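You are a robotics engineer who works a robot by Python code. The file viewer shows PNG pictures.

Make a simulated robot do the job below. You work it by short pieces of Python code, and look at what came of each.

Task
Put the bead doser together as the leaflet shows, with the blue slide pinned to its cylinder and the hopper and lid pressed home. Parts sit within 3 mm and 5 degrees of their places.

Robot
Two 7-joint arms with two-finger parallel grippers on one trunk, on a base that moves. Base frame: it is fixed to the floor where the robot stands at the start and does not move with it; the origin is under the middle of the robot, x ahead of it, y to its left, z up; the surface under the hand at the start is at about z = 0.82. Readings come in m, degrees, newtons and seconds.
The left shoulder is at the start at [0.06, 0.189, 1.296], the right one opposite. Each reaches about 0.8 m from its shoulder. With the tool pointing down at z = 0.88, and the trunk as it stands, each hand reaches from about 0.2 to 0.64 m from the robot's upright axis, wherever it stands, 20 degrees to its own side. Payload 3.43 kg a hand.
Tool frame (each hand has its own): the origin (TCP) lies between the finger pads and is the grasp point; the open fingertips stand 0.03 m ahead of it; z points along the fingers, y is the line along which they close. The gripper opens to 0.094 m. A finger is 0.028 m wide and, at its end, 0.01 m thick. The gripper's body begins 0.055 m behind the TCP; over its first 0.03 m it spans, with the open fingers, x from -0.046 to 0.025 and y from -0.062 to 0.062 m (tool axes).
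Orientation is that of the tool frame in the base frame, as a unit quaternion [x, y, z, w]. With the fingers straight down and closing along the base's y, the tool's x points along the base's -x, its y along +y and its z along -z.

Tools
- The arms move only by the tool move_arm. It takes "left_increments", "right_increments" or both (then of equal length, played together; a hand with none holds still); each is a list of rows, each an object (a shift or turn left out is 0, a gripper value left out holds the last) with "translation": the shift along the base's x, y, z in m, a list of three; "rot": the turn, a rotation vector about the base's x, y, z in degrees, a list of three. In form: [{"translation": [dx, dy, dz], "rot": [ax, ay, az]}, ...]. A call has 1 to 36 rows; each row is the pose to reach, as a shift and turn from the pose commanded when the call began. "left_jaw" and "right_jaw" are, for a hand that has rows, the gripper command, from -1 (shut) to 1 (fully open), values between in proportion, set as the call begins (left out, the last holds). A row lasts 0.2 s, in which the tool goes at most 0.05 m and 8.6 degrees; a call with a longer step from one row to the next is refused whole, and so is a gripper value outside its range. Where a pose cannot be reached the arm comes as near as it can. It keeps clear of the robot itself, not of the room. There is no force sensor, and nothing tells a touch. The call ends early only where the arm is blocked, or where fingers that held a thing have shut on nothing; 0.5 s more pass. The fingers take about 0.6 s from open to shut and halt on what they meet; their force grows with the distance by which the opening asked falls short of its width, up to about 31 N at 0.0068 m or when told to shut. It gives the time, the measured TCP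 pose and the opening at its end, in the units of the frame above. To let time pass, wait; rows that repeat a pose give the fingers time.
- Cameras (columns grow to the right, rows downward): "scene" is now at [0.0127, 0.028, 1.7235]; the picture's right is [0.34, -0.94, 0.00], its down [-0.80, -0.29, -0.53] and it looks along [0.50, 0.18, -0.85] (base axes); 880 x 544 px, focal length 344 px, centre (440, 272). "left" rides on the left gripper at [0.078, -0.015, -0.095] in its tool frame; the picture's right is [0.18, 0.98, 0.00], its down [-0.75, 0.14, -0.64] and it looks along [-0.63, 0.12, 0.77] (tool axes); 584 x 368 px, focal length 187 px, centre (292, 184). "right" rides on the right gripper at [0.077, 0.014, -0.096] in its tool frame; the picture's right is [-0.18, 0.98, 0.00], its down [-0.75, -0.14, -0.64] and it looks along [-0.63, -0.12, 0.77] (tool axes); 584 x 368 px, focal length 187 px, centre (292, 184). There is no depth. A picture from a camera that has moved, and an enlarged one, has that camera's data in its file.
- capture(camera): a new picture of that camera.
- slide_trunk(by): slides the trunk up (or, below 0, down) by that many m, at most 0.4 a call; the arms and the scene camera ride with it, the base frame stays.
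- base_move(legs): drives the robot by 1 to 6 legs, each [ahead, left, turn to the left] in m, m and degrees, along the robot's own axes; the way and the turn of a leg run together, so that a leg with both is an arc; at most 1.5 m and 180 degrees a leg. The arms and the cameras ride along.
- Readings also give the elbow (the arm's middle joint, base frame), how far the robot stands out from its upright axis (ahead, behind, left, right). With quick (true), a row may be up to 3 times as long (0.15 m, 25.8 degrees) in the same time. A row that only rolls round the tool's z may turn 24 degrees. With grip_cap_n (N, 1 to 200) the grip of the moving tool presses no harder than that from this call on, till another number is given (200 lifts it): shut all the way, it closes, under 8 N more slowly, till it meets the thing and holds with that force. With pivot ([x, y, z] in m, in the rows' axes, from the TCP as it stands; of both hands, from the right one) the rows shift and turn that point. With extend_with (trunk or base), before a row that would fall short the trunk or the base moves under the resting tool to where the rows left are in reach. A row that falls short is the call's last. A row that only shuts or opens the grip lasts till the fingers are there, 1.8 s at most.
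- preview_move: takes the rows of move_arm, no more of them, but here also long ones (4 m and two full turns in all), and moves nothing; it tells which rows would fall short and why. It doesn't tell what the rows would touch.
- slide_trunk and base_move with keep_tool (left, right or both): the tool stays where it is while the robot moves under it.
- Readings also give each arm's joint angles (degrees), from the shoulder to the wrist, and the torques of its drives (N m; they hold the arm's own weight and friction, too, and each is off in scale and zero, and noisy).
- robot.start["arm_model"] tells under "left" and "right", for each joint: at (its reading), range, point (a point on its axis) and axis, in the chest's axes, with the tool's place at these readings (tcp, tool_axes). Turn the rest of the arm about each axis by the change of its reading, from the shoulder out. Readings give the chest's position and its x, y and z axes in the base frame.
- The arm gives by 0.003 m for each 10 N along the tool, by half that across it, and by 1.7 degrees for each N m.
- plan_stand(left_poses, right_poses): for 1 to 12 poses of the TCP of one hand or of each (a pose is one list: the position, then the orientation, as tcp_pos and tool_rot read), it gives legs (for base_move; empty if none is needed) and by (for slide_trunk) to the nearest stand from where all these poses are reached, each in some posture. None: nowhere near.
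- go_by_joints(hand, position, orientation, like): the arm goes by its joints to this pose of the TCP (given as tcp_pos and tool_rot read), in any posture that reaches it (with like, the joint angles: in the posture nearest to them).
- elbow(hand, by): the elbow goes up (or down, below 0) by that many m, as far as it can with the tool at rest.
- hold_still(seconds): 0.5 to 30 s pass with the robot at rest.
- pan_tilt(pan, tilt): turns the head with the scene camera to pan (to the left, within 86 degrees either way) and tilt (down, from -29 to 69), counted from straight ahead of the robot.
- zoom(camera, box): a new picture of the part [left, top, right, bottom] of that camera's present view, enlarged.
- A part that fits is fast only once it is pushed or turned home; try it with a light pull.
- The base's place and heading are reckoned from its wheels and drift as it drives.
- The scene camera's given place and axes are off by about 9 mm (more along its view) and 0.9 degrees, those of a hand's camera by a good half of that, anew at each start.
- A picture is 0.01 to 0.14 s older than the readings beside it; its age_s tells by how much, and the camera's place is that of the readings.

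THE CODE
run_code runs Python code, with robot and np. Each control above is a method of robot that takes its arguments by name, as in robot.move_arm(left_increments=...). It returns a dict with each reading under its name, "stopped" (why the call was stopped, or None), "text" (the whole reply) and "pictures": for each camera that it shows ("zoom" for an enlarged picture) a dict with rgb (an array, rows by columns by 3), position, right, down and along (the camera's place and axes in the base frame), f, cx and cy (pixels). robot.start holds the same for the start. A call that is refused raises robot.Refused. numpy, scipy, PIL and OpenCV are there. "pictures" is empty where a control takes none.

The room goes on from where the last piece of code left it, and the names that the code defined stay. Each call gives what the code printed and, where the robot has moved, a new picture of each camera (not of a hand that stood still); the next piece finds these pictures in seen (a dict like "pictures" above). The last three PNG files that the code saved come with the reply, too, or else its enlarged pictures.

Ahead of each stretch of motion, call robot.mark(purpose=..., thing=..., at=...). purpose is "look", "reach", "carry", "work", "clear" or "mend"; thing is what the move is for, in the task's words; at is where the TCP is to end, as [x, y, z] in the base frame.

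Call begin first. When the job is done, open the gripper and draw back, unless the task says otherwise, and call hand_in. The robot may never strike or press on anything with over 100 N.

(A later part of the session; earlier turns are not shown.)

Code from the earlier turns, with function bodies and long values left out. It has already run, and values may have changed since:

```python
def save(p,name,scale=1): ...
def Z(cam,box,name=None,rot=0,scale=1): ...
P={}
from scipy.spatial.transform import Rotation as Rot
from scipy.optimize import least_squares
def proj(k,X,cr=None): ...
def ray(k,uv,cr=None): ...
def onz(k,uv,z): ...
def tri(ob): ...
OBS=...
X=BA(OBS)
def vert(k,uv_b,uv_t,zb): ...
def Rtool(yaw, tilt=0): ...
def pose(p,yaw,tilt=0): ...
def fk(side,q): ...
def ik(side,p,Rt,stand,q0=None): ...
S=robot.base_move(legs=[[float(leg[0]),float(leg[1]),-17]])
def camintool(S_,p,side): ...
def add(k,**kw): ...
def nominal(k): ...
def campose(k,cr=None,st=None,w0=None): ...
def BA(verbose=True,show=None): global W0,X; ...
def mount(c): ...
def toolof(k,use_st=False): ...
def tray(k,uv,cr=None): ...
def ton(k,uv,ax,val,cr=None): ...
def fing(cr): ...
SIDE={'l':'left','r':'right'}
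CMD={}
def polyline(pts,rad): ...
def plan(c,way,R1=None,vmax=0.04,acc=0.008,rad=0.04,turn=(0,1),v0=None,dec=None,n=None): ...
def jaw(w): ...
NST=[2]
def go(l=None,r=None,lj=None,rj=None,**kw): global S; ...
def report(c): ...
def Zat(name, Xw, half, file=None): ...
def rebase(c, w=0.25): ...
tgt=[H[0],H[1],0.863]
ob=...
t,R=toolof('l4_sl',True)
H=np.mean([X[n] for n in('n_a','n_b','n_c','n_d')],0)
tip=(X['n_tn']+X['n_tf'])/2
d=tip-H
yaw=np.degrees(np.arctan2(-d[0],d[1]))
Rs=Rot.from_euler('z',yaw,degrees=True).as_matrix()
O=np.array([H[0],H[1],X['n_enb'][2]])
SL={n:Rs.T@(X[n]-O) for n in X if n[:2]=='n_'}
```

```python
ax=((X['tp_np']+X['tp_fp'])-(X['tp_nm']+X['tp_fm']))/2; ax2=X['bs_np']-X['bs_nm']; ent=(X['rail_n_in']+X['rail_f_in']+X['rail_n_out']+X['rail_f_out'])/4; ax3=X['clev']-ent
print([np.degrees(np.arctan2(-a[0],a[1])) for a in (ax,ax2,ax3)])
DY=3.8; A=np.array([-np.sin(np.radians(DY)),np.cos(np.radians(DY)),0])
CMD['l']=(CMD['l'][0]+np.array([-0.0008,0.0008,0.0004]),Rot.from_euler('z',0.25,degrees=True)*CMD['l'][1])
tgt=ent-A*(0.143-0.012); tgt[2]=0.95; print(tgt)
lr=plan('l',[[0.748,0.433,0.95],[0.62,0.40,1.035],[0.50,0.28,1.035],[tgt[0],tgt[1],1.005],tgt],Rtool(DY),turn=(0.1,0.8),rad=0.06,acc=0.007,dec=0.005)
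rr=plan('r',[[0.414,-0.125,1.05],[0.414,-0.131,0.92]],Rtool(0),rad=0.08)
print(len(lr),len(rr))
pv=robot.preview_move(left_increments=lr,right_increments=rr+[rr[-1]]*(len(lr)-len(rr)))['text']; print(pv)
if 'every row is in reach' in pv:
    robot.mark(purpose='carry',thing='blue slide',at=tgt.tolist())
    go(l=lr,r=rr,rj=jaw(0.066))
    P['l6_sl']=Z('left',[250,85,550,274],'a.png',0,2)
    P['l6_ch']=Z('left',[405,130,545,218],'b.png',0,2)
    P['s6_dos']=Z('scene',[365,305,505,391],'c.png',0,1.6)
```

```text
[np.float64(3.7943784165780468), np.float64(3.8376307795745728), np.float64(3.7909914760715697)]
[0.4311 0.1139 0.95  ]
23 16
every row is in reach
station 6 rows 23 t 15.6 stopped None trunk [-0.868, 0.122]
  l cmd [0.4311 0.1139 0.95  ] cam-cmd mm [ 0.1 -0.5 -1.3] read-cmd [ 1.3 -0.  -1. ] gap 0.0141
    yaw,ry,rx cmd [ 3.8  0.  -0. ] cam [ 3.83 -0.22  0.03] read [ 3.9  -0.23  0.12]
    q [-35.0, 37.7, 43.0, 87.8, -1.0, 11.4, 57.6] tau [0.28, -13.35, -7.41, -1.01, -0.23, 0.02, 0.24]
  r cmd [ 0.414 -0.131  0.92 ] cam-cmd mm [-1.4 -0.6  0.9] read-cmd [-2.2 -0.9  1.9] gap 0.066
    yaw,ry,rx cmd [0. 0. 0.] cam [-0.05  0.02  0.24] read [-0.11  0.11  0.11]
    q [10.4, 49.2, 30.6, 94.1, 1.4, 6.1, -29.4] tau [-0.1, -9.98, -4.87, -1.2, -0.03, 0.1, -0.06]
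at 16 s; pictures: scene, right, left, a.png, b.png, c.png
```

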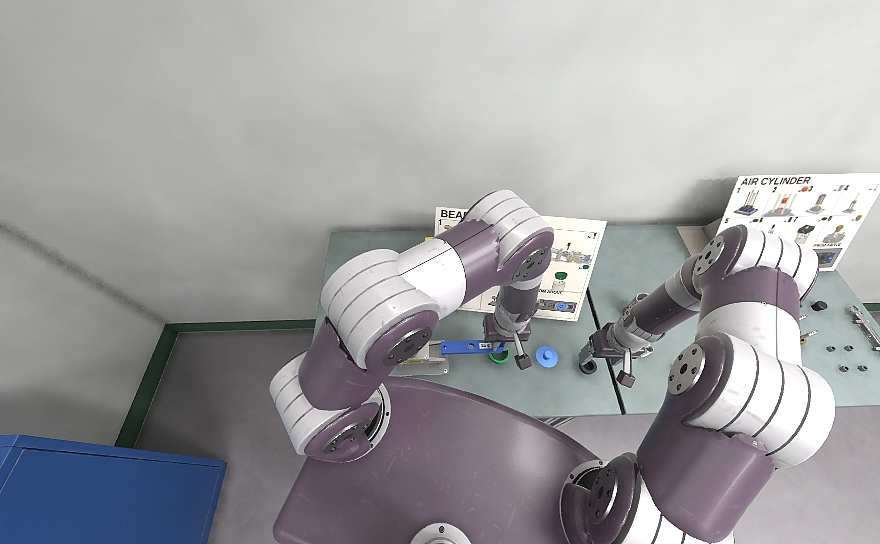

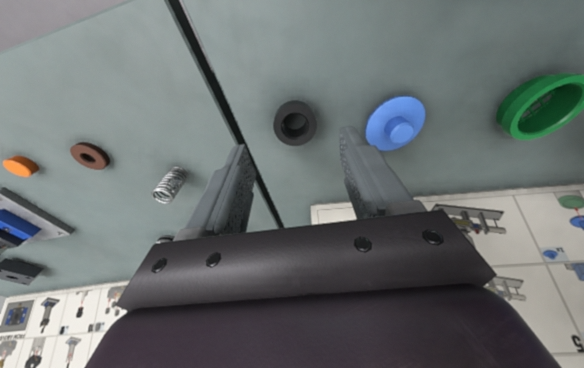

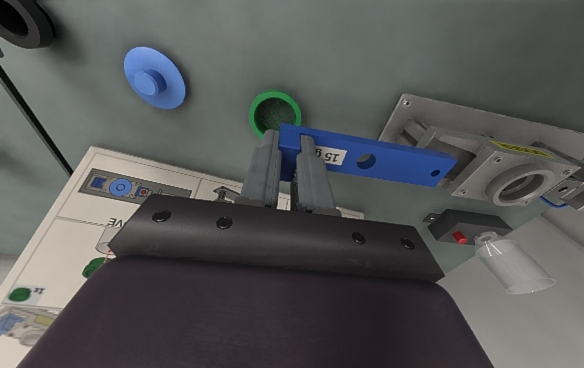

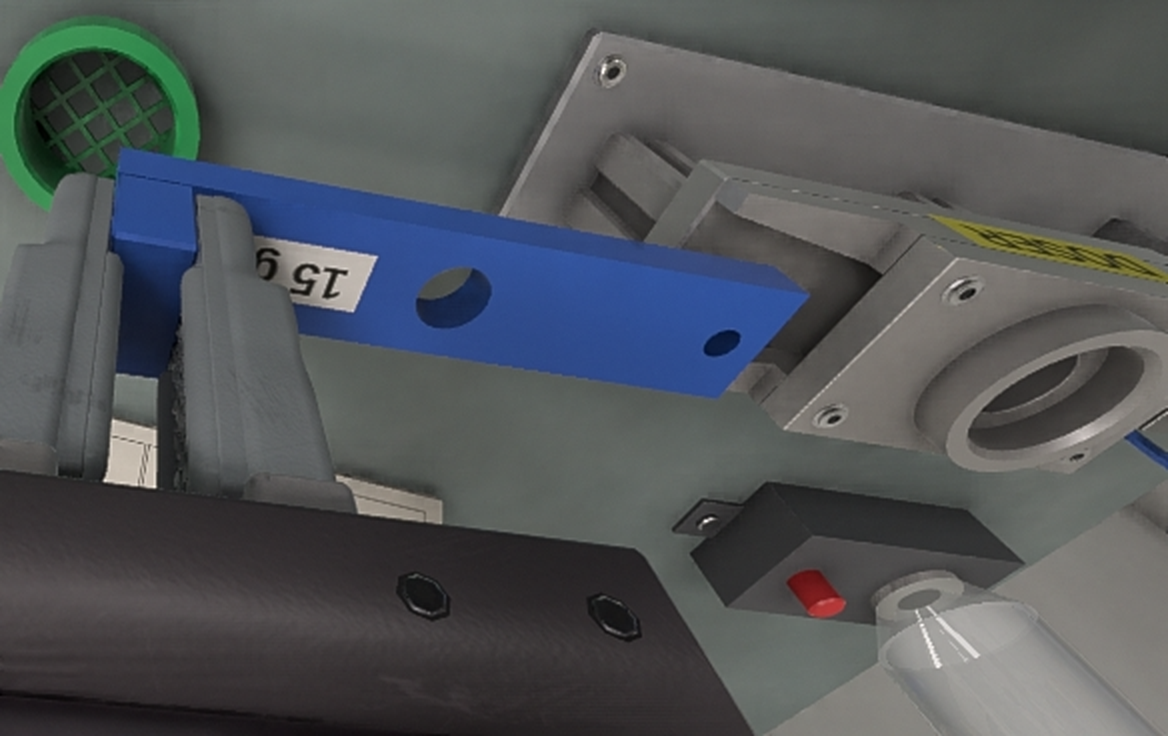

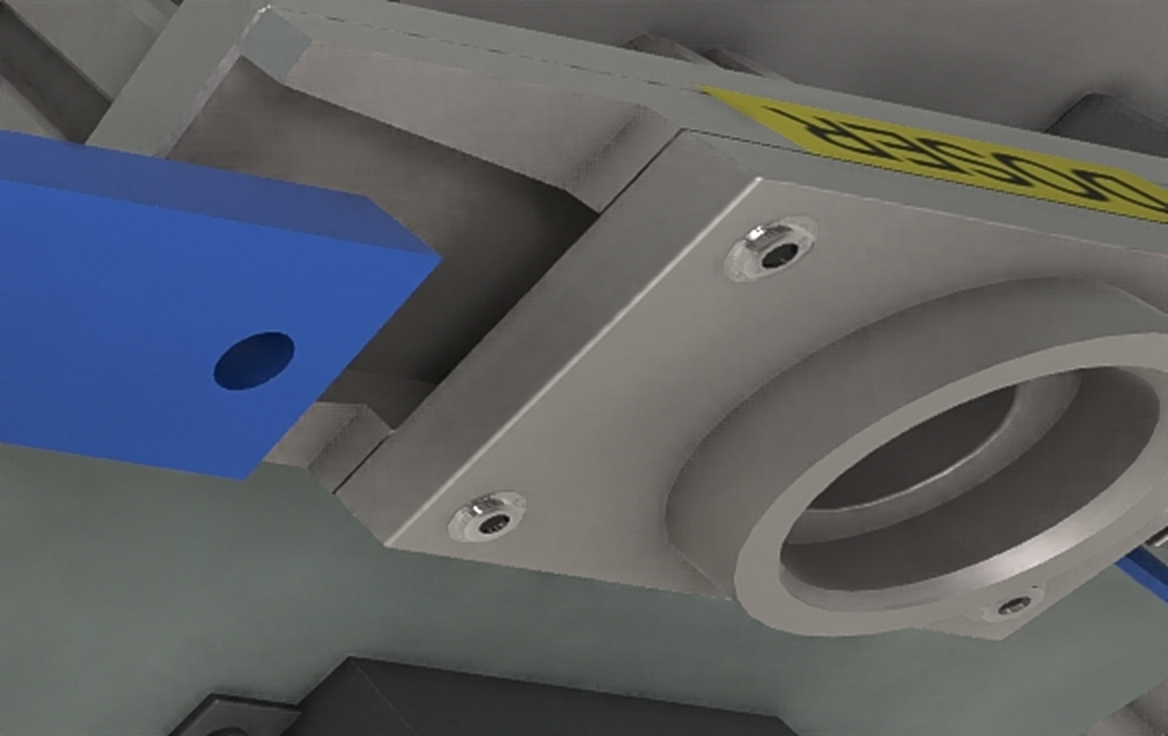

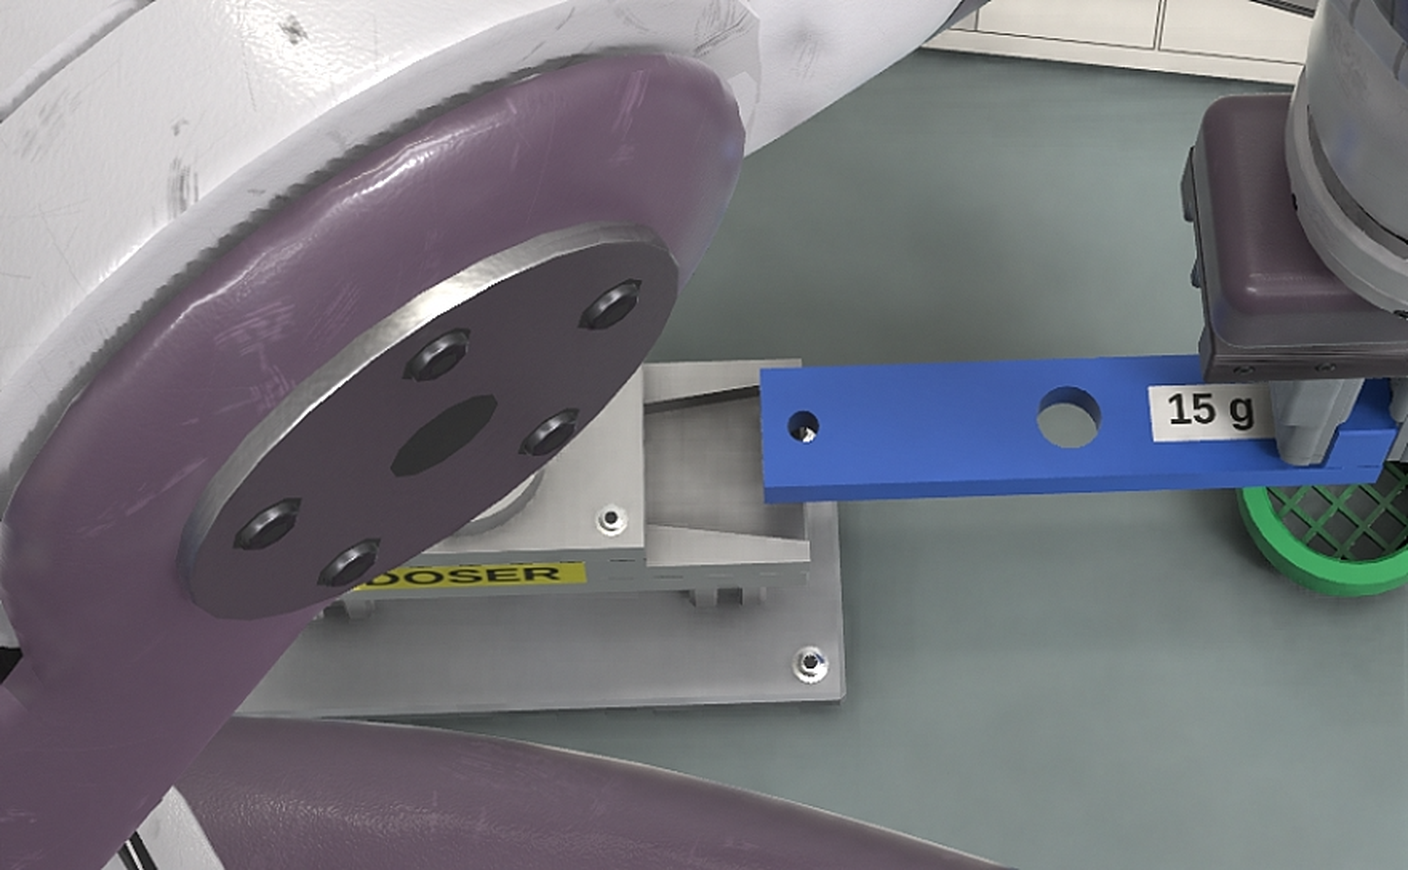

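```python
add('l6_ch',tp_nm=(759,177),tp_fm=(385,546),sc_nm=(780,255),sc_fm=(494,524),sc_fp=(1014,605),tp_fp=(1002,640),rail_n_out=(312,41),rail_n_in=(282,84))
add('l6_sl',bs_nm=(613,71),h_scr=(708,521),h_nm=(810,536),h_fm=(726,606),h_nm_b=(770,482),h_np=(1026,565),h_np_b=(965,508),pin=(825,605),leafL=(442,500),sieve=(95,124))
add('s6_dos',sc_nm=(611,518),bs_nm=(810,662),tp_nm=(644,546),rail_n_out=(810,562),rail_n_in=(809,541),rail_f_out=(801,359))
OBS['sieve'].pop('l6_sl')
BA(show=['tp_nm','tp_fm','tp_fp','rail_n_in','rail_f_in','fl_f','clev','h_nm_b','pin','bs_nm'])
MS=dict(hole=(0,.1329,.012),big=(0,.0679,.012),tn=(-.015,.1429,.012),tf=(.015,.1429,.012),tnb=(-.015,.1429,0),enb=(-.015,-.0072,0),lab1=(-.0072,.048,.012),lab2=(.0072,.048,.012))
def fitbody(obs,M,x0):
    def f(x):
        R=Rot.from_rotvec(x[3:]); return np.concatenate([proj(k,x[:3]+R.apply(M[n]))-uv for k,o in obs.items() for n,uv in o.items()])
    s=least_squares(f,x0,x_scale=0.01); print('rms',np.sqrt(np.mean(s.fun**2))); return s.x[:3],Rot.from_rotvec(s.x[3:])
o6={'l6_sl':dict(hole=(722,343),big=(453,298),tn=(809,294),tf=(718,398),tnb=(773,266),enb=(121,149),lab1=(378,256),lab2=(355,312)),'l6_ch':dict(hole=(254,360.5),tn=(442,258),tf=(245,480),tnb=(365,196))}
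os6={'s6_dos':dict(hole=(802.5,426),big=(1069,417),tn=(764,487),tf=(760,368),tnb=(765,503))}
def dframe():
    global DO,DR,DY,A
    a=X['bs_np']-X['bs_nm']+X['tp_np']+X['tp_fp']-X['rail_n_out']-X['rail_f_out']; DY=np.degrees(np.arctan2(-a[0],a[1])); DR=Rot.from_euler('z',DY,degrees=True); A=DR.apply([0,1,0])
    DO=np.mean([X[n] for n in('tp_nm','tp_fm','tp_np','tp_fp')],0); print('doser',DO,DY)
dframe()
loc=lambda p:np.round(DR.inv().apply(np.array(p)-DO)*1000,1)
for ob in (o6,{**o6,**os6}):
    p,R=fitbody(ob,MS,np.r_[0.43,0.11,0.905,0,0,0.06]); print('origin',loc(p),'tip',loc(p+R.apply([0,.1429,0])),(DR.inv()*R).as_euler('zyx',degrees=True))
for n in ['tp_nm','tp_fm','rail_n_in','rail_f_in','fl_f','clev','cl_nm','cl_fm']: print(n,loc(X[n]))
def onloc(k,uv,axn,val):
    t,d=ray(k,uv); t=DR.inv().apply(t-DO); d=DR.inv().apply(d); return np.round((t+d*(val/1000-t[axn])/d[axn])*1000,1)
yp=(loc(X['tp_nm'])[1]+loc(X['tp_fm'])[1])/2; ye=loc(X['rail_n_in'])[1]
for n,uv in dict(top_near=(600,212),top_far=(392,432),rail_near=(563,188),rail_far=(366,404),plate_n=(683,128),plate_f=(333,492)).items(): print(n,onloc('l6_ch',uv,1,yp))
for n,uv in dict(floor_n=(240,53),floor_o=(268,7),floor_m=(165,154)).items(): print(n,onloc('l6_ch',uv,1,ye))
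t,R_=toolof('l6_sl',True); print('tool',t,loc(t),(t-CMD['l'][0])*1000,(Rot.from_matrix(R_)*Rtool(0).inv()).as_euler('zyx',degrees=True))
```

```text
s [-0.41 -6.47 -2.09] [0.06 0.43 0.29] sd [1.31 1.27 1.26] [0.1  0.1  0.11]
l [3.02 6.91 1.34] [-0.02  0.29  0.06] sd [0.27 0.3  0.45] [0.11 0.09 0.08]
r [-2.94  2.55  6.91] [-0.3   0.54 -0.03] sd [0.3  0.29 0.42] [0.1  0.09 0.08]
W0 [-0.001  -0.0043 -0.0008] cost 129.00023518616
r [-0.26  0.84 -0.29] [-0.05 -0.02  0.08]
r2 [-0.23  0.27  0.59] [ 0.01 -0.06 -0.04]
r3 [-0.53 -0.07  0.05] [0.07 0.04 0.03]
r4 [-0.32  0.36 -0.17] [0.04 0.04 0.04]
s [-0.12  0.15 -0.04] [ 0.01  0.   -0.  ]
s2 [ 0.24 -0.09 -0.07] [ 0.01  0.   -0.03]
s3 [-0.05 -0.03  0.11] [-0.02 -0.    0.01]
s6 [ 0.02 -0.04  0.11] [-0.02 -0.01  0.01]
tp_fp [0.4393 0.376  0.9114] l2_dos 1.1
tp_fm [0.4454 0.2866 0.9111] l2_dos 1.7
tp_nm [0.394  0.2831 0.9109] s_dos 1.7
clev [0.4125 0.3945 0.9079] s_dos 1.6
bs_nm [0.3915 0.2417 0.8278] l6_sl 1.0
rail_n_in [0.4015 0.2433 0.8963] s_dos 1.5
rail_f_in [0.4434 0.246  0.8962] r2_dos 0.7
pin [0.5588 0.4533 0.8656] l6_sl 1.7
h_nm_b [0.5325 0.4329 0.8189] l6_sl 3.8
fl_f [0.4428 0.2461 0.8895] r_dos 2.7
doser [0.4167 0.3296 0.9112] 3.8387247809338643
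rms 0.5755264785644226
origin [   2.2 -216.6   -8.7] tip [  1.6 -73.7  -7.9] [ 0.2701 -0.6013  0.3147]
rms 0.6887602540347012
origin [   1.9 -217.    -7.9] tip [  1.5 -74.1  -7.7] [ 0.1627 -0.6339  0.1019]
tp_nm [-25.8 -44.8  -0.3]
tp_fm [ 25.7 -44.8  -0.1]
rail_n_in [-21.  -85.1 -14.9]
rail_f_in [ 21.  -85.2 -15. ]
fl_f [ 20.4 -85.  -21.7]
clev [ 0.1 65.1 -3.3]
cl_nm [-10.7  54.1  -3.8]
cl_fm [11.  54.3 -3.6]
top_near [-15.5 -44.8 -10.2]
top_far [ 15.8 -44.8  -9.9]
rail_near [-15.4 -44.8 -15.5]
rail_far [ 15.6 -44.8 -15. ]
plate_n [-26.  -44.8 -10. ]
plate_f [ 25.8 -44.8 -10. ]
floor_n [-20.9 -85.1 -22.2]
floor_o [-26.  -85.1 -22.9]
floor_m [ -8.2 -85.1 -22.4]
tool [0.4316 0.1134 0.9484] [   0.4 -216.6   37.2] [ 0.4647 -0.5202 -1.6151] [ 3.8284 -0.3351  0.0663]
at 16 s; pictures: none, as the robot has not moved
```

```python
def rel(c,d): return CMD[c][0]+DR.apply(np.array(d)/1000)
def rrel(c,rv): return Rot.from_rotvec(DR.apply(rv),degrees=True)*CMD[c][1]
tgt=rel('l',[-1.4,23,-14.6])
robot.mark(purpose='carry',thing='blue slide',at=tgt.tolist())
go(l=plan('l',[rel('l',[-1.4,4,-13]),tgt],rrel('l',[-0.12,0.55,-0.17]),acc=0.004,dec=0.003,rad=0.008))
P['l7_sl']=Z('left',[250,85,550,274],'a.png',0,2)
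P['l7_ch']=Z('left',[395,125,535,213],'b.png',0,2)
P['s7_dos']=Z('scene',[405,320,505,382],'c.png',0,1.6)
```

```text
station 7 rows 6 t 17.1 stopped None trunk [-0.868, 0.122]
  l cmd [0.4282 0.1368 0.9354] cam-cmd mm [ 0.3  1.  -0.5] read-cmd [1.9 1.2 0.3] gap 0.0141
    yaw,ry,rx cmd [ 3.63  0.54 -0.16] cam [3.81 0.31 0.  ] read [ 3.78  0.34 -0.01]
    q [-32.6, 37.9, 45.3, 89.4, 1.8, 7.5, 52.3] tau [0.21, -12.86, -7.19, -0.49, -0.19, 0.15, 0.21]
at 17 s; pictures: scene, left, a.png, b.png, c.png
```

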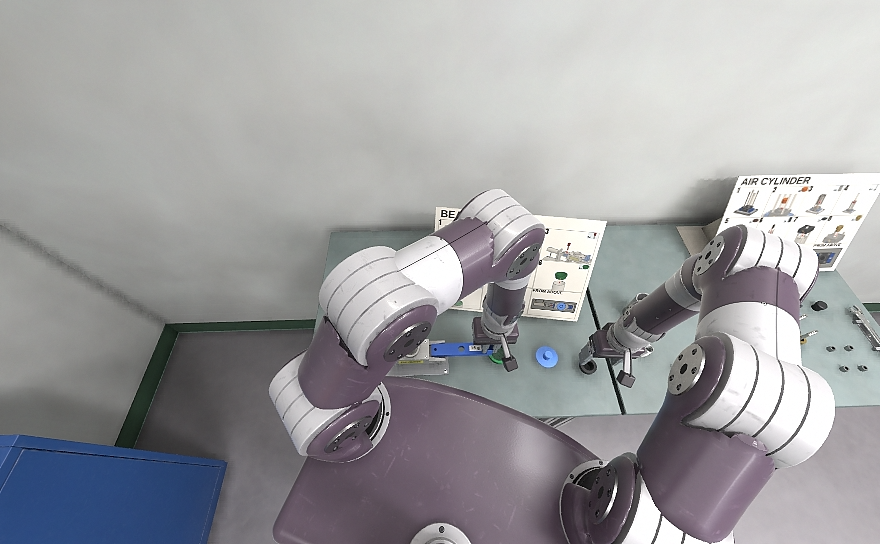

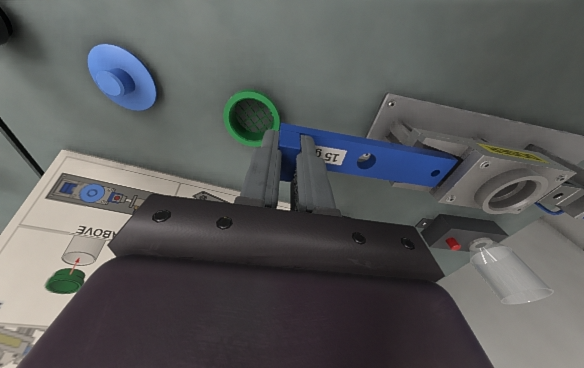

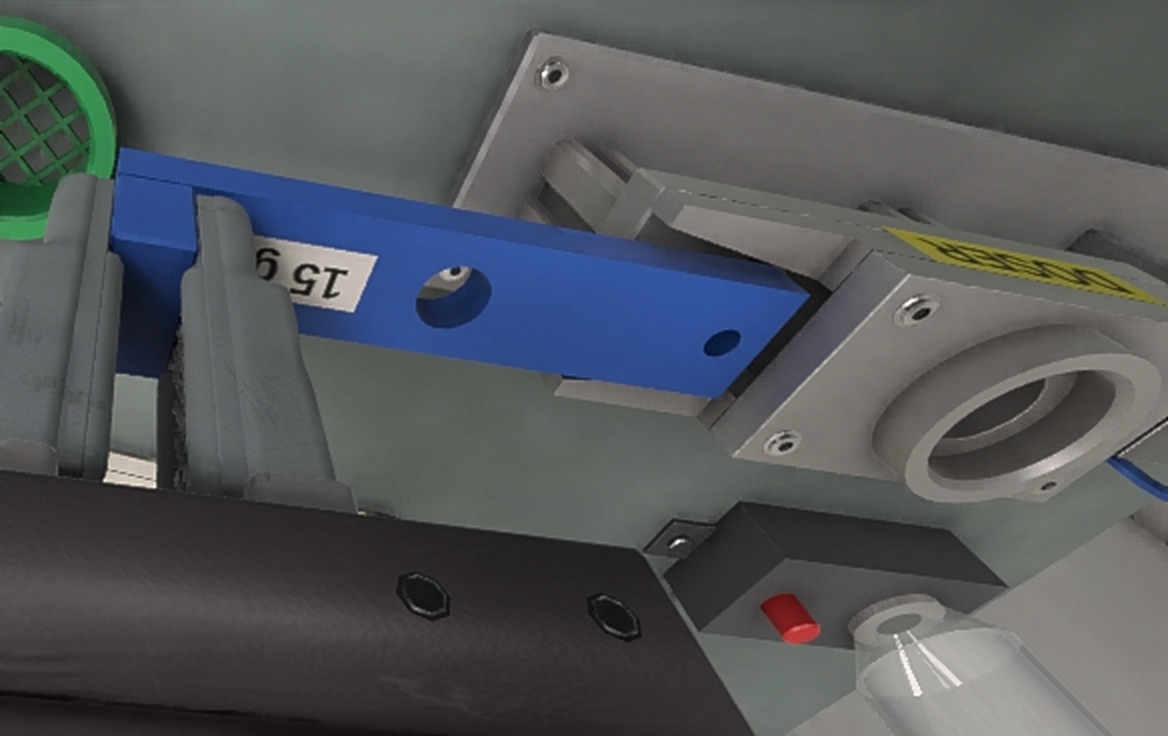

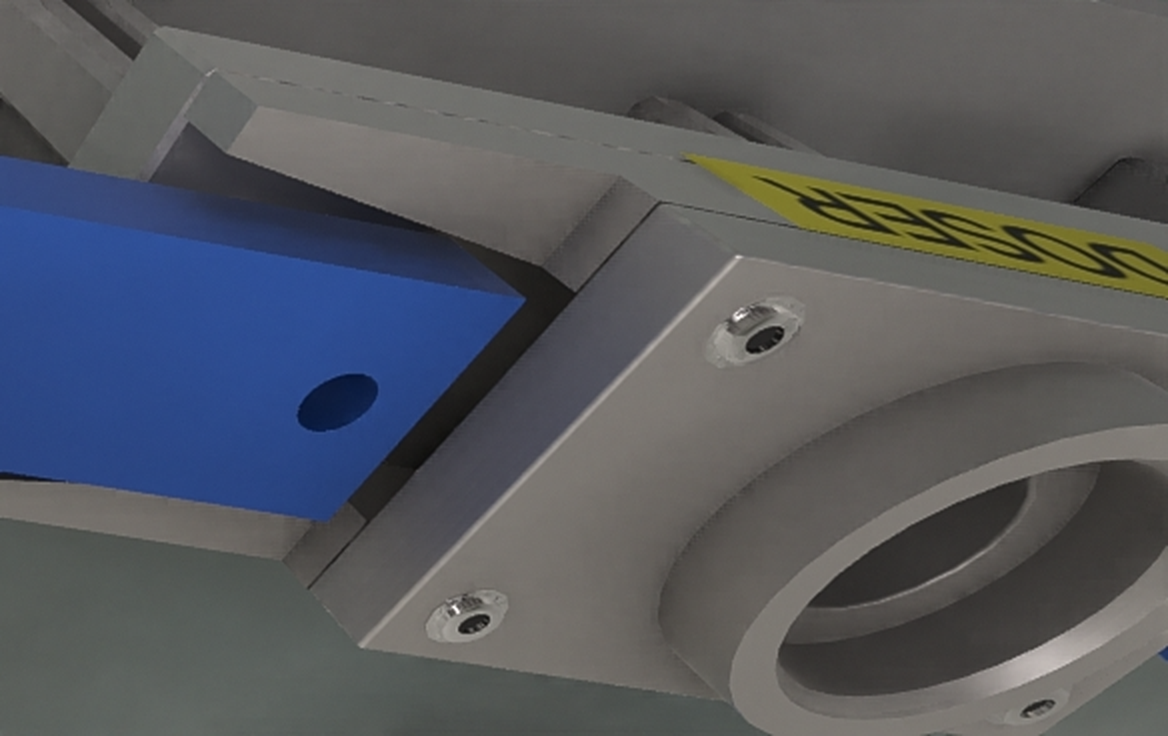

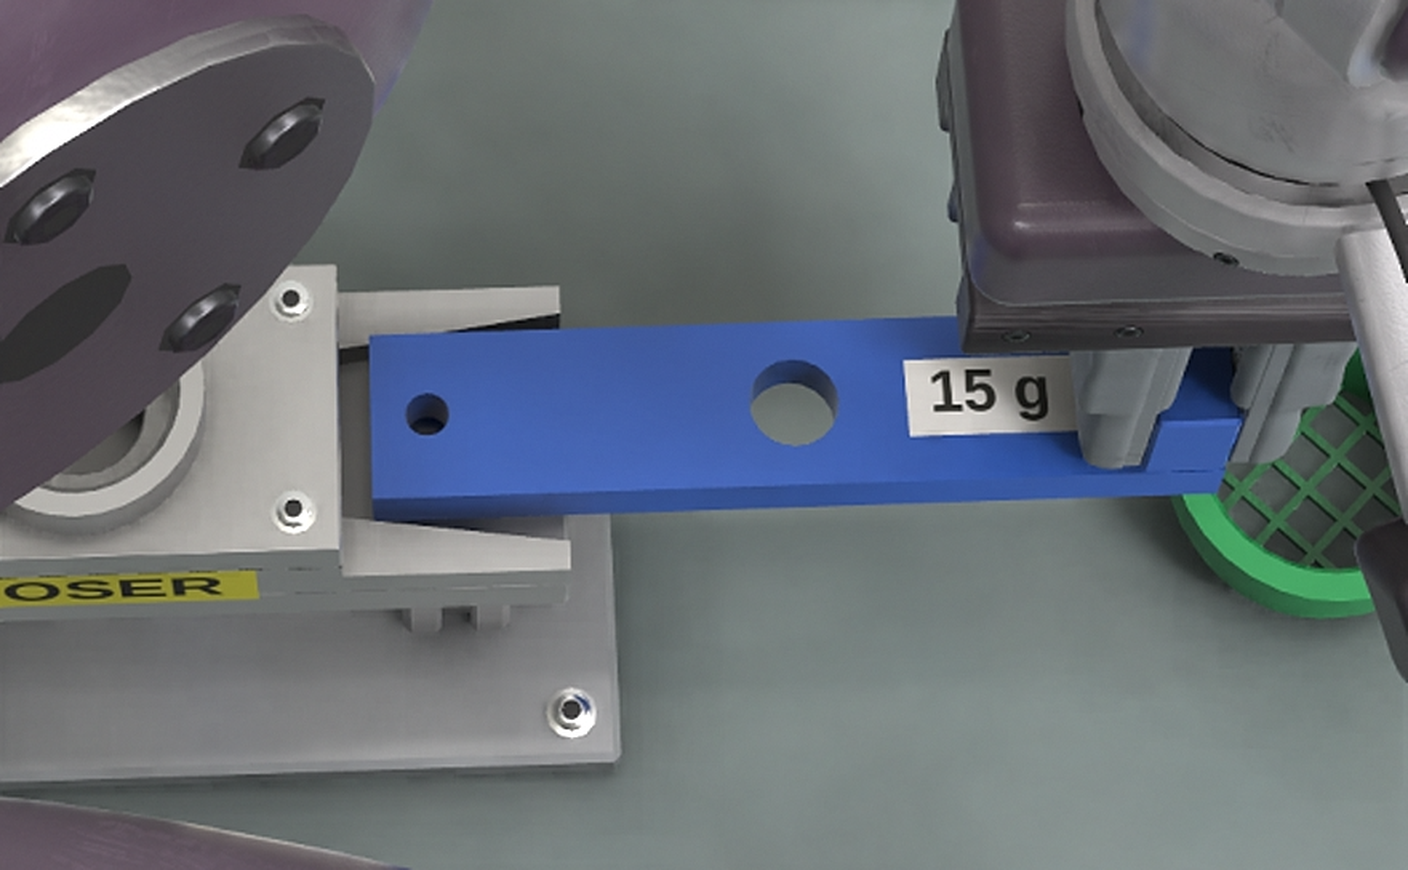

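```python
add('l7_ch',tp_nm=(739,256),tp_fm=(361,647),sc_nm=(765,341),sc_fm=(474,624),sc_fp=(1038,709),rail_n_out=(259,106),rail_n_in=(228,153),tu_n=(575,292),tu_f=(369,522),pl_n=(661,202),pl_f=(308,589))
add('l6_ch',tu_n=(600,212),tu_f=(392,432),pl_n=(683,128),pl_f=(333,492))
add('l7_sl',bs_nm=(554,76),h_scr=(680,543),h_nm=(783,558),h_fm=(698,631),h_nm_b=(744,501),h_np=(1008,587),pin=(798,629),bs_fm=(456,272))
add('s7_dos',sc_nm=(294,508),sc_fm=(291,298),bs_nm=(571,709),tp_nm=(339,549),tp_fm=(336,264),rail_n_out=(571,570),rail_n_in=(570,541),rail_f_out=(560,285),rail_f_in=(560,313))
BA(show=['tp_nm']); dframe()
o7={'l7_sl':o6['l6_sl'],'l7_ch':dict(hole=(338,402.5),tn=(526,299),tf=(328,522),tnb=(449,237))}
os7={'s7_dos':dict(hole=(427,414),big=(794,402.5),tn=(373,499),tf=(369,336),tnb=(375,521),lab1=(910,437),lab2=(904,360),enb=(1218,493))}
for ob in (o7,{**o7,**os7}):
    p,R=fitbody(ob,MS,np.r_[0.43,0.11,0.905,0,0,0.06]); print('origin',loc(p),'tip top',loc(p+R.apply([0,.1429,.012])),(DR.inv()*R).as_euler('zyx',degrees=True))
for n in ('tn','tf'): print(n,loc(tri({'l7_ch':o7['l7_ch'][n],'s7_dos':os7['s7_dos'][n]})))
for n in ['tu_n','tu_f','pl_n','pl_f']: print(n,onloc('l7_ch',OBS[n]['l7_ch'],1,-44.8))
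print(onloc('l7_ch',(186,121),1,-85.1),onloc('l7_ch',(213,70),1,-85.1))
t,R_=toolof('l7_sl',True); print('tool',t,loc(t),(t-CMD['l'][0])*1000,(Rot.from_matrix(R_)*Rtool(0).inv()).as_euler('zyx',degrees=True))
```

```text
s [-0.66 -6.51 -2.1 ] [0.06 0.44 0.3 ] sd [1.28 1.24 1.21] [0.09 0.09 0.1 ]
l [3.   6.85 1.3 ] [-0.05  0.29  0.08] sd [0.26 0.29 0.45] [0.1  0.09 0.08]
r [-2.93  2.54  6.88] [-0.3   0.54 -0.02] sd [0.3  0.29 0.42] [0.1  0.09 0.08]
W0 [-0.0012 -0.004  -0.001 ] cost 148.06647398873088
r2 [-0.45  0.46  0.46] [ 0.01 -0.06 -0.06]
r3 [-0.58 -0.04  0.02] [0.08 0.05 0.04]
r4 [-0.36  0.4  -0.19] [0.04 0.04 0.04]
s [-0.12  0.07 -0.1 ] [ 0.02 -0.   -0.01]
s2 [ 0.13 -0.05 -0.09] [ 0.02  0.   -0.05]
s3 [-0.03 -0.04  0.1 ] [-0.02 -0.   -0.  ]
s6 [-0.02 -0.03  0.1 ] [-0.01 -0.   -0.  ]
s7 [0.15 0.04 0.12] [-0.02  0.01  0.04]
tp_nm [0.3938 0.2834 0.9109] s_dos 1.8
doser [0.4165 0.3298 0.9112] 3.820715253669397
rms 0.5666426470097318
origin [   1.3 -193.2  -21.8] tip top [  0.7 -50.4  -9.2] [ 0.225  -0.0475  0.2418]
rms 0.6040287109267444
origin [   0.9 -193.5  -21. ] tip top [  0.6 -50.6  -9. ] [ 0.1303 -0.0131  0.0145]
tn [-14.3 -50.6  -9. ]
tf [ 15.6 -50.5  -9. ]
tu_n [-15.4 -44.8 -10.3]
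tu_f [ 15.5 -44.8  -9.9]
pl_n [-26.  -44.8 -10. ]
pl_f [ 26.  -44.8  -9.9]
[-20.8 -85.1 -22.4] [-26.  -85.1 -23.3]
tool [0.4294 0.1371 0.9351] [  -0.  -193.1   23.9] [ 1.1989  0.2828 -0.2863] [3.7973 0.1983 0.0115]
at 17 s; pictures: none, as the robot has not moved
```

```python
tgt=rel('l',[-0.9,11,-1.8])
robot.mark(purpose='work',thing='blue slide',at=tgt.tolist())
go(l=plan('l',[rel('l',[-0.9,1.5,-1.8]),tgt],rrel('l',[-0.1,0,-0.13]),acc=0.0015,dec=0.003,rad=0.001))
P['l8_sl']=Z('left',[250,85,550,274],'a.png',0,2)
P['l8_ch']=Z('left',[380,125,520,213],'b.png',0,2)
P['s8_dos']=Z('scene',[405,320,505,382],'c.png',0,1.6)
```

```text
station 8 rows 5 t 18.4 stopped None trunk [-0.868, 0.122]
  l cmd [0.4266 0.1477 0.9336] cam-cmd mm [ 0.4 -0.8 -0.6] read-cmd [ 1.5 -1.1  0.8] gap 0.0141
    yaw,ry,rx cmd [ 3.5   0.53 -0.25] cam [3.69 0.29 0.22] read [3.78 0.23 0.11]
    q [-31.8, 37.6, 46.1, 90.4, 0.9, 6.2, 52.5] tau [-0.3, -11.87, -6.54, 0.11, 0.22, 0.22, 0.08]
at 18 s; pictures: scene, left, a.png, b.png, c.png
```

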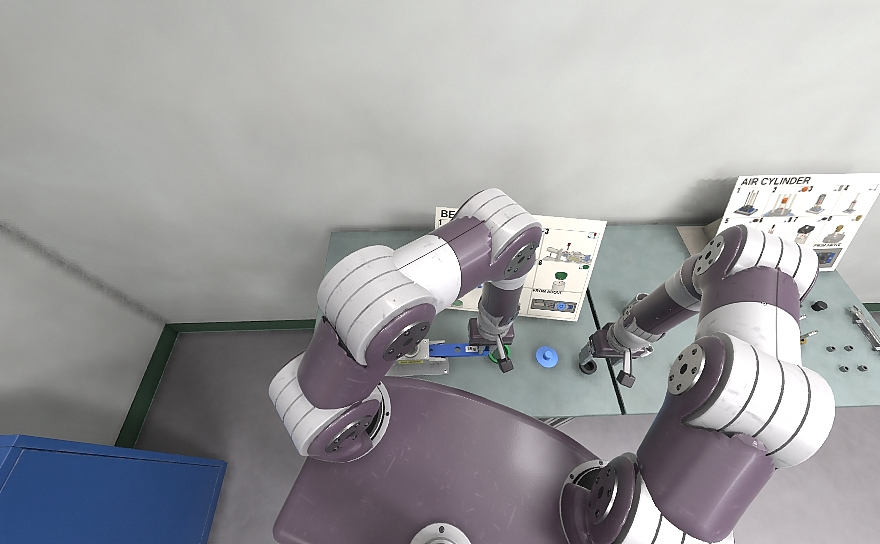

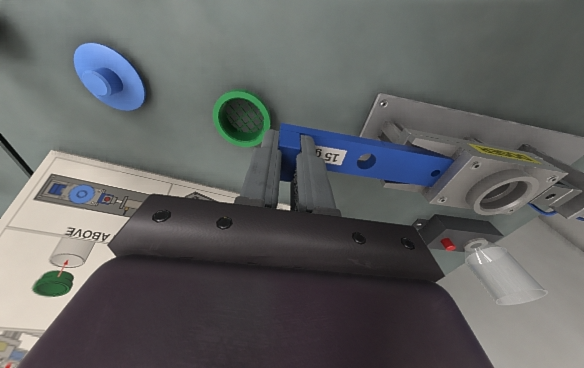

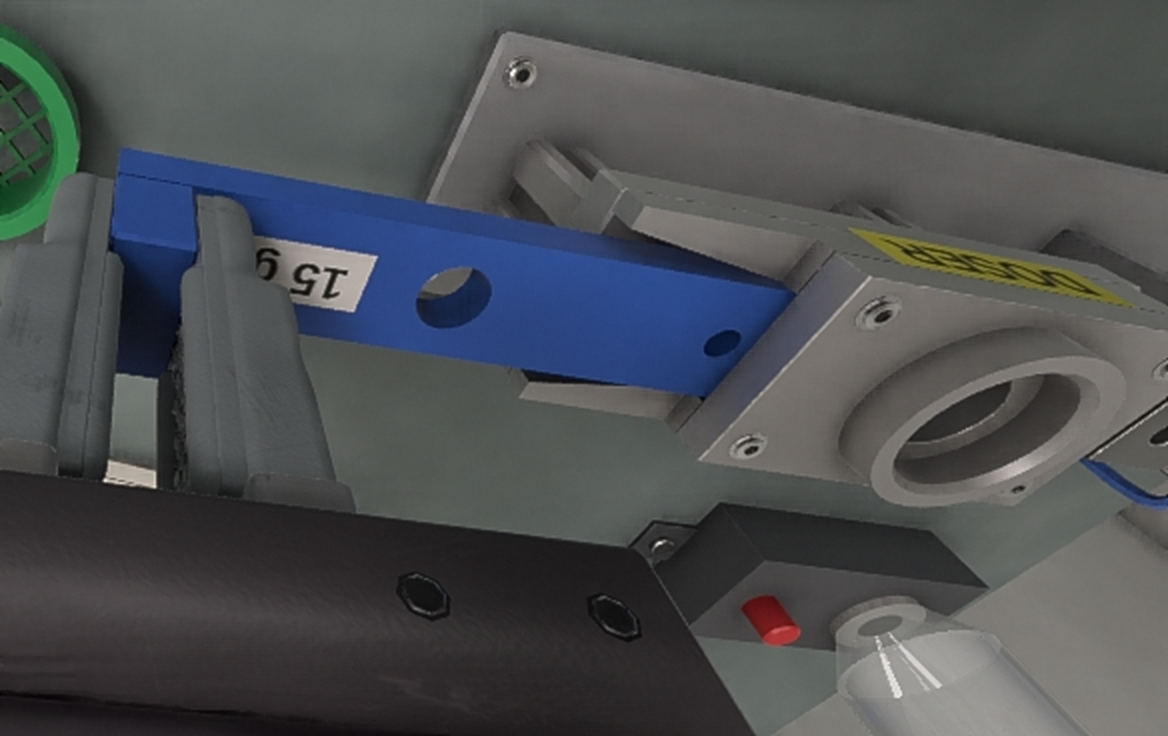

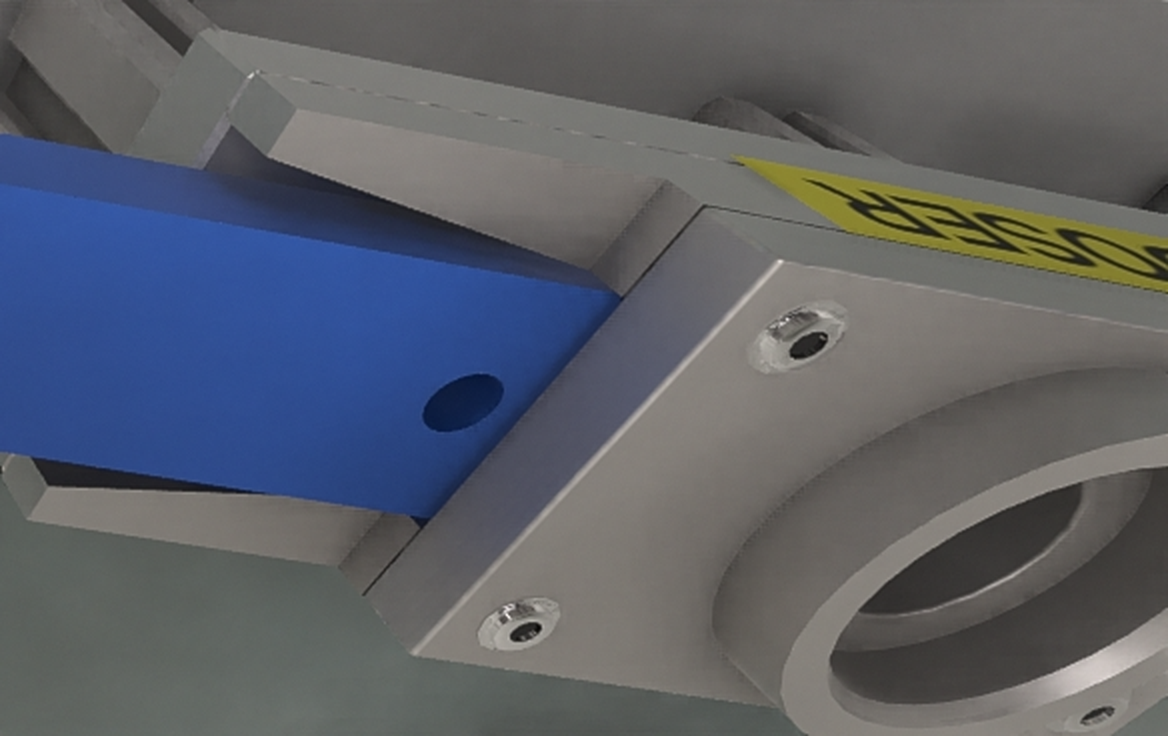

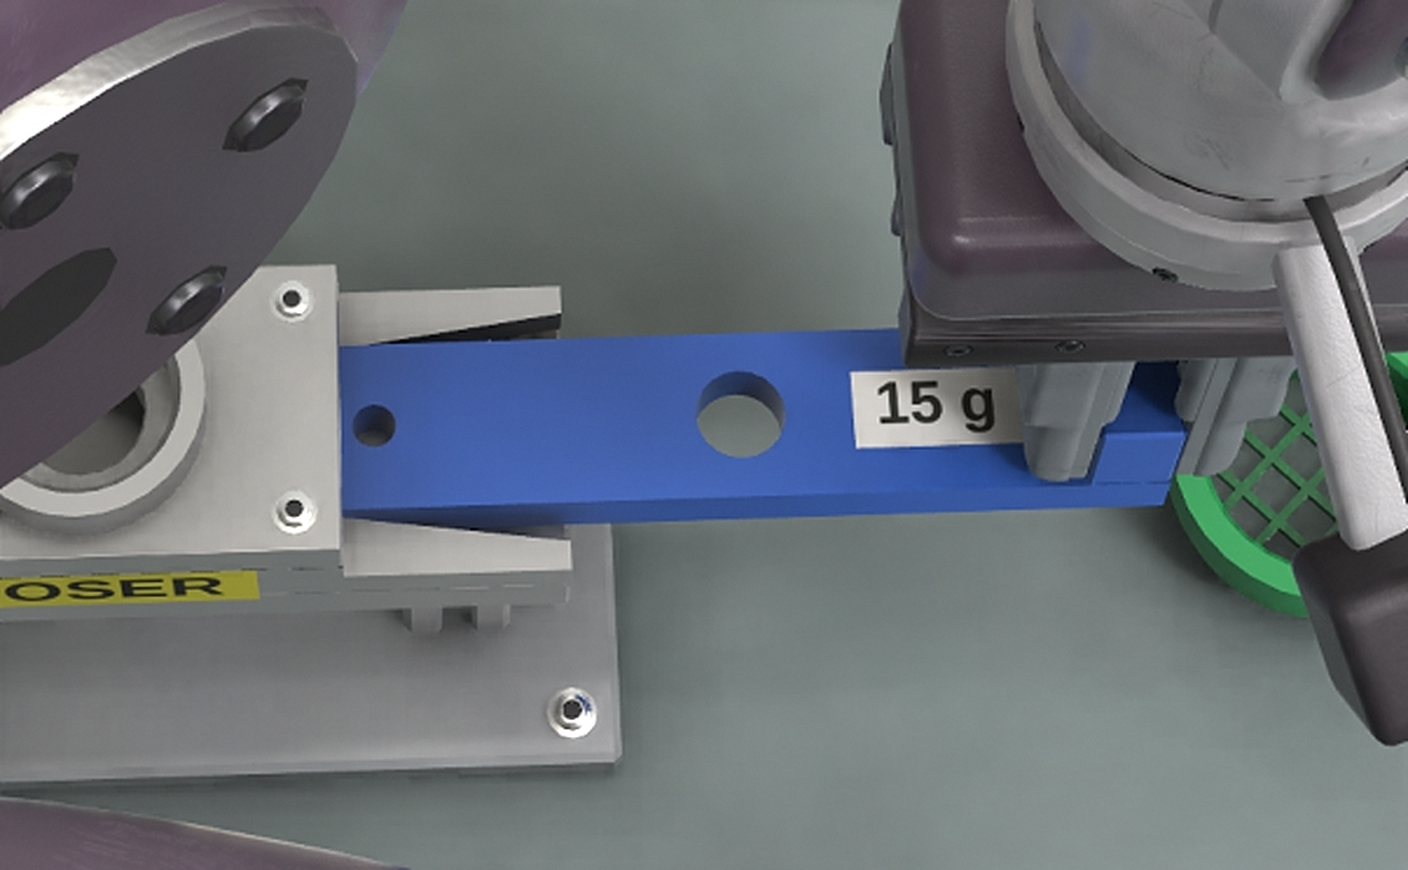

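```python
tgt=rel('l',[0.1,112,0.1])
robot.mark(purpose='work',thing='blue slide',at=tgt.tolist())
go(l=plan('l',[tgt],rrel('l',[0.15,0,0.05]),vmax=0.011,acc=0.003,dec=0.0015))
P['l9_sl']=Z('left',[230,70,480,227],'a.png',0,2)
P['l9_ch']=Z('left',[385,135,485,198],'b.png',0,2)
```

```text
station 9 rows 16 t 21.9 stopped None trunk [-0.868, 0.122]
  l cmd [0.4192 0.2595 0.9337] cam-cmd mm [-0.8  1.  -0.1] read-cmd [2.  2.  0.8] gap 0.0141
    yaw,ry,rx cmd [ 3.55  0.54 -0.11] cam [ 3.56  0.12 -0.37] read [ 3.78  0.11 -0.23]
    q [-15.1, 13.6, 78.7, 85.9, 11.6, 1.8, 24.9] tau [0.14, -8.51, -6.02, 0.74, -0.18, 0.38, 0.24]
at 22 s; pictures: scene, left, a.png, b.png
```

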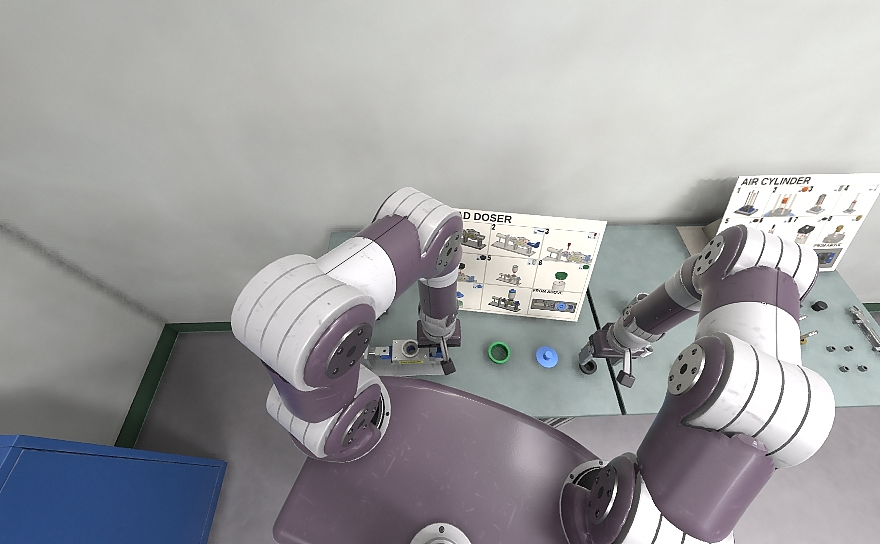

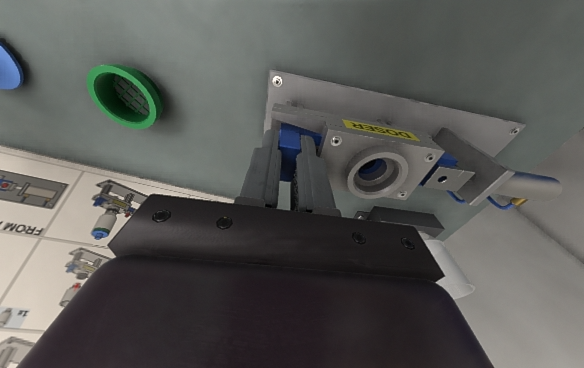

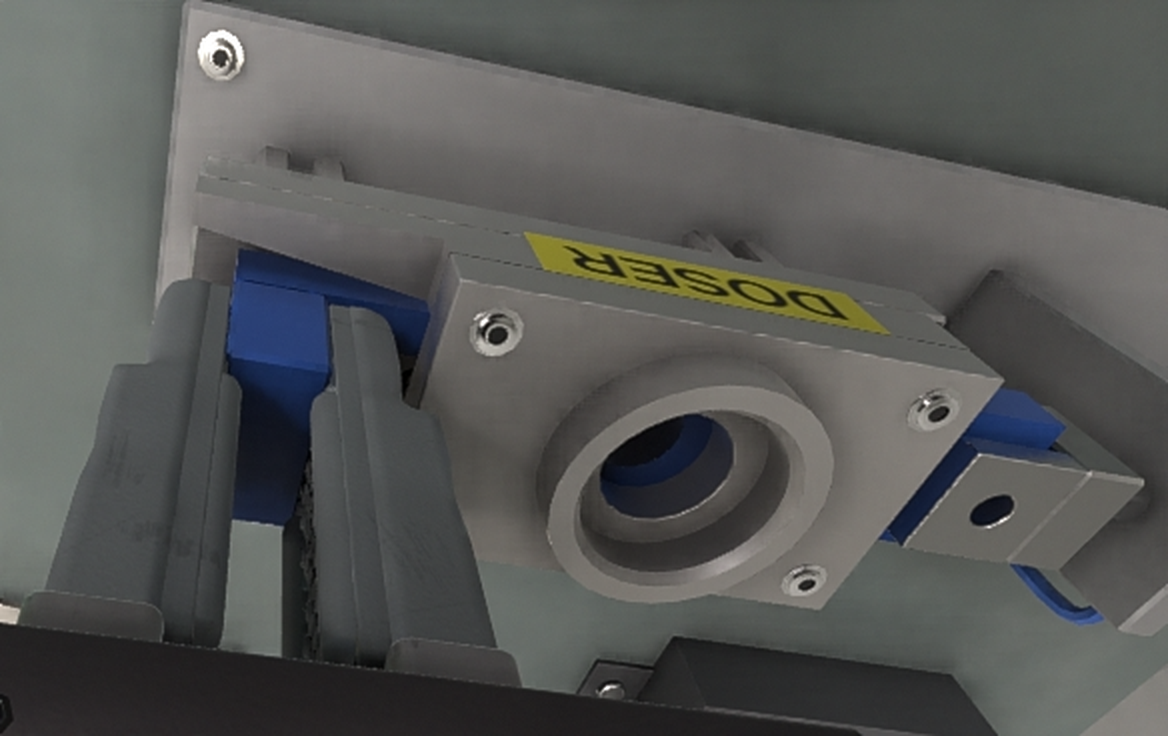

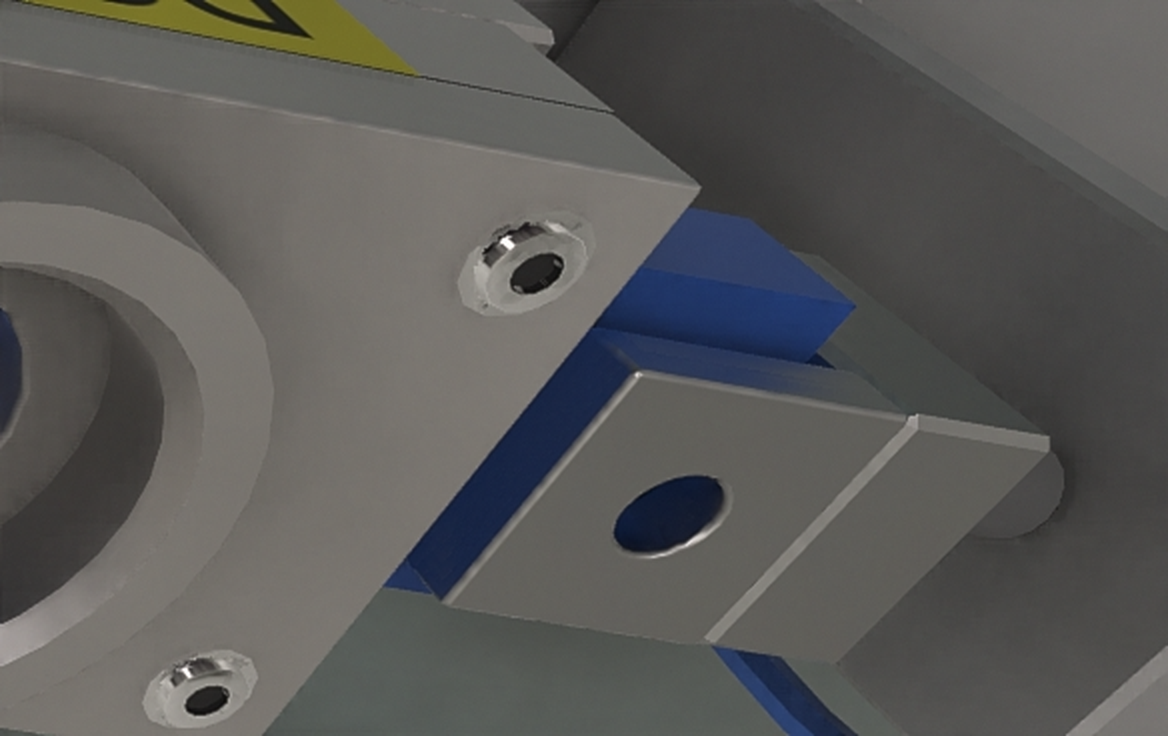

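```python
add('l9_sl',bs_nm=(220,57),sc_nm=(498,334),sc_np=(938,413),sc_fp=(807,584),tp_nm=(461,281),tp_np=(1003,378),tp_fp=(821,609),clev=(993,510),rail_n_out=(196,194),rail_n_in=(192,226),h_scr=(611,691))
add('l9_ch',sc_np=(536,273),sc_fp=(207,700),tp_np=(702,187),clev=(673,516),cl_nm=(638,372),cl_fm=(441,603))
BA(show=['clev']); dframe()
print('clev',loc(X['clev']),onloc('l9_ch',(673,516),2,loc(X['clev'])[2]))
print('tip',onloc('l9_ch',(857,305),0,-15),onloc('l9_ch',(857,305),2,-10.7),onloc('l9_ch',(749,219),2,-22.7))
print('fork back',onloc('l9_ch',(908,420),2,-3.4),onloc('l9_ch',(703,640),2,-3.4))
t,R_=toolof('l9_sl',True); print('tool',t,loc(t),(t-CMD['l'][0])*1000,(Rot.from_matrix(R_)*Rtool(0).inv()).as_euler('zyx',degrees=True))
P['s9_dos']=Z('scene',[370,332,436,373],'a.png',0,1.6)
Z('scene',[470,215,610,315],'b.png',0,1.6)
```

```text
s [-0.72 -6.37 -2.25] [0.06 0.44 0.3 ] sd [1.27 1.24 1.2 ] [0.09 0.09 0.1 ]
l [2.94 6.82 1.32] [-0.06  0.31  0.1 ] sd [0.26 0.28 0.44] [0.09 0.08 0.08]
r [-2.94  2.55  6.87] [-0.3   0.54 -0.02] sd [0.3  0.29 0.42] [0.1  0.09 0.08]
W0 [-0.0014 -0.004  -0.001 ] cost 160.36333542128483
r2 [-0.59  0.48  0.45] [ 0.01 -0.06 -0.06]
r3 [-0.63 -0.06 -0.  ] [0.08 0.05 0.04]
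r4 [-0.39  0.38 -0.21] [0.04 0.05 0.04]
s [-0.07  0.07 -0.08] [ 0.01 -0.   -0.01]
s2 [ 0.05 -0.08 -0.1 ] [ 0.03 -0.   -0.05]
s3 [-0.02 -0.04  0.09] [-0.01 -0.   -0.  ]
s6 [-0.01 -0.01  0.1 ] [-0.01 -0.    0.  ]
s7 [0.16 0.06 0.12] [-0.02  0.01  0.04]
clev [0.4122 0.3948 0.9078] s_dos 1.7
doser [0.4164 0.3298 0.9111] 3.830006526816378
clev [ 0.1 65.1 -3.3] [ 0.2 65.2 -3.3]
tip [-15.   73.5 -10.7] [-15.   73.4 -10.7] [-15.   73.5 -22.7]
fork back [-10.5  75.7  -3.4] [10.6 76.  -3.4]
tool [0.4193 0.2604 0.934 ] [ -1.7 -69.5  22.9] [0.1249 0.9116 0.2906] [ 3.5577  0.0746 -0.2872]
at 22 s; pictures: a.png, b.png
```

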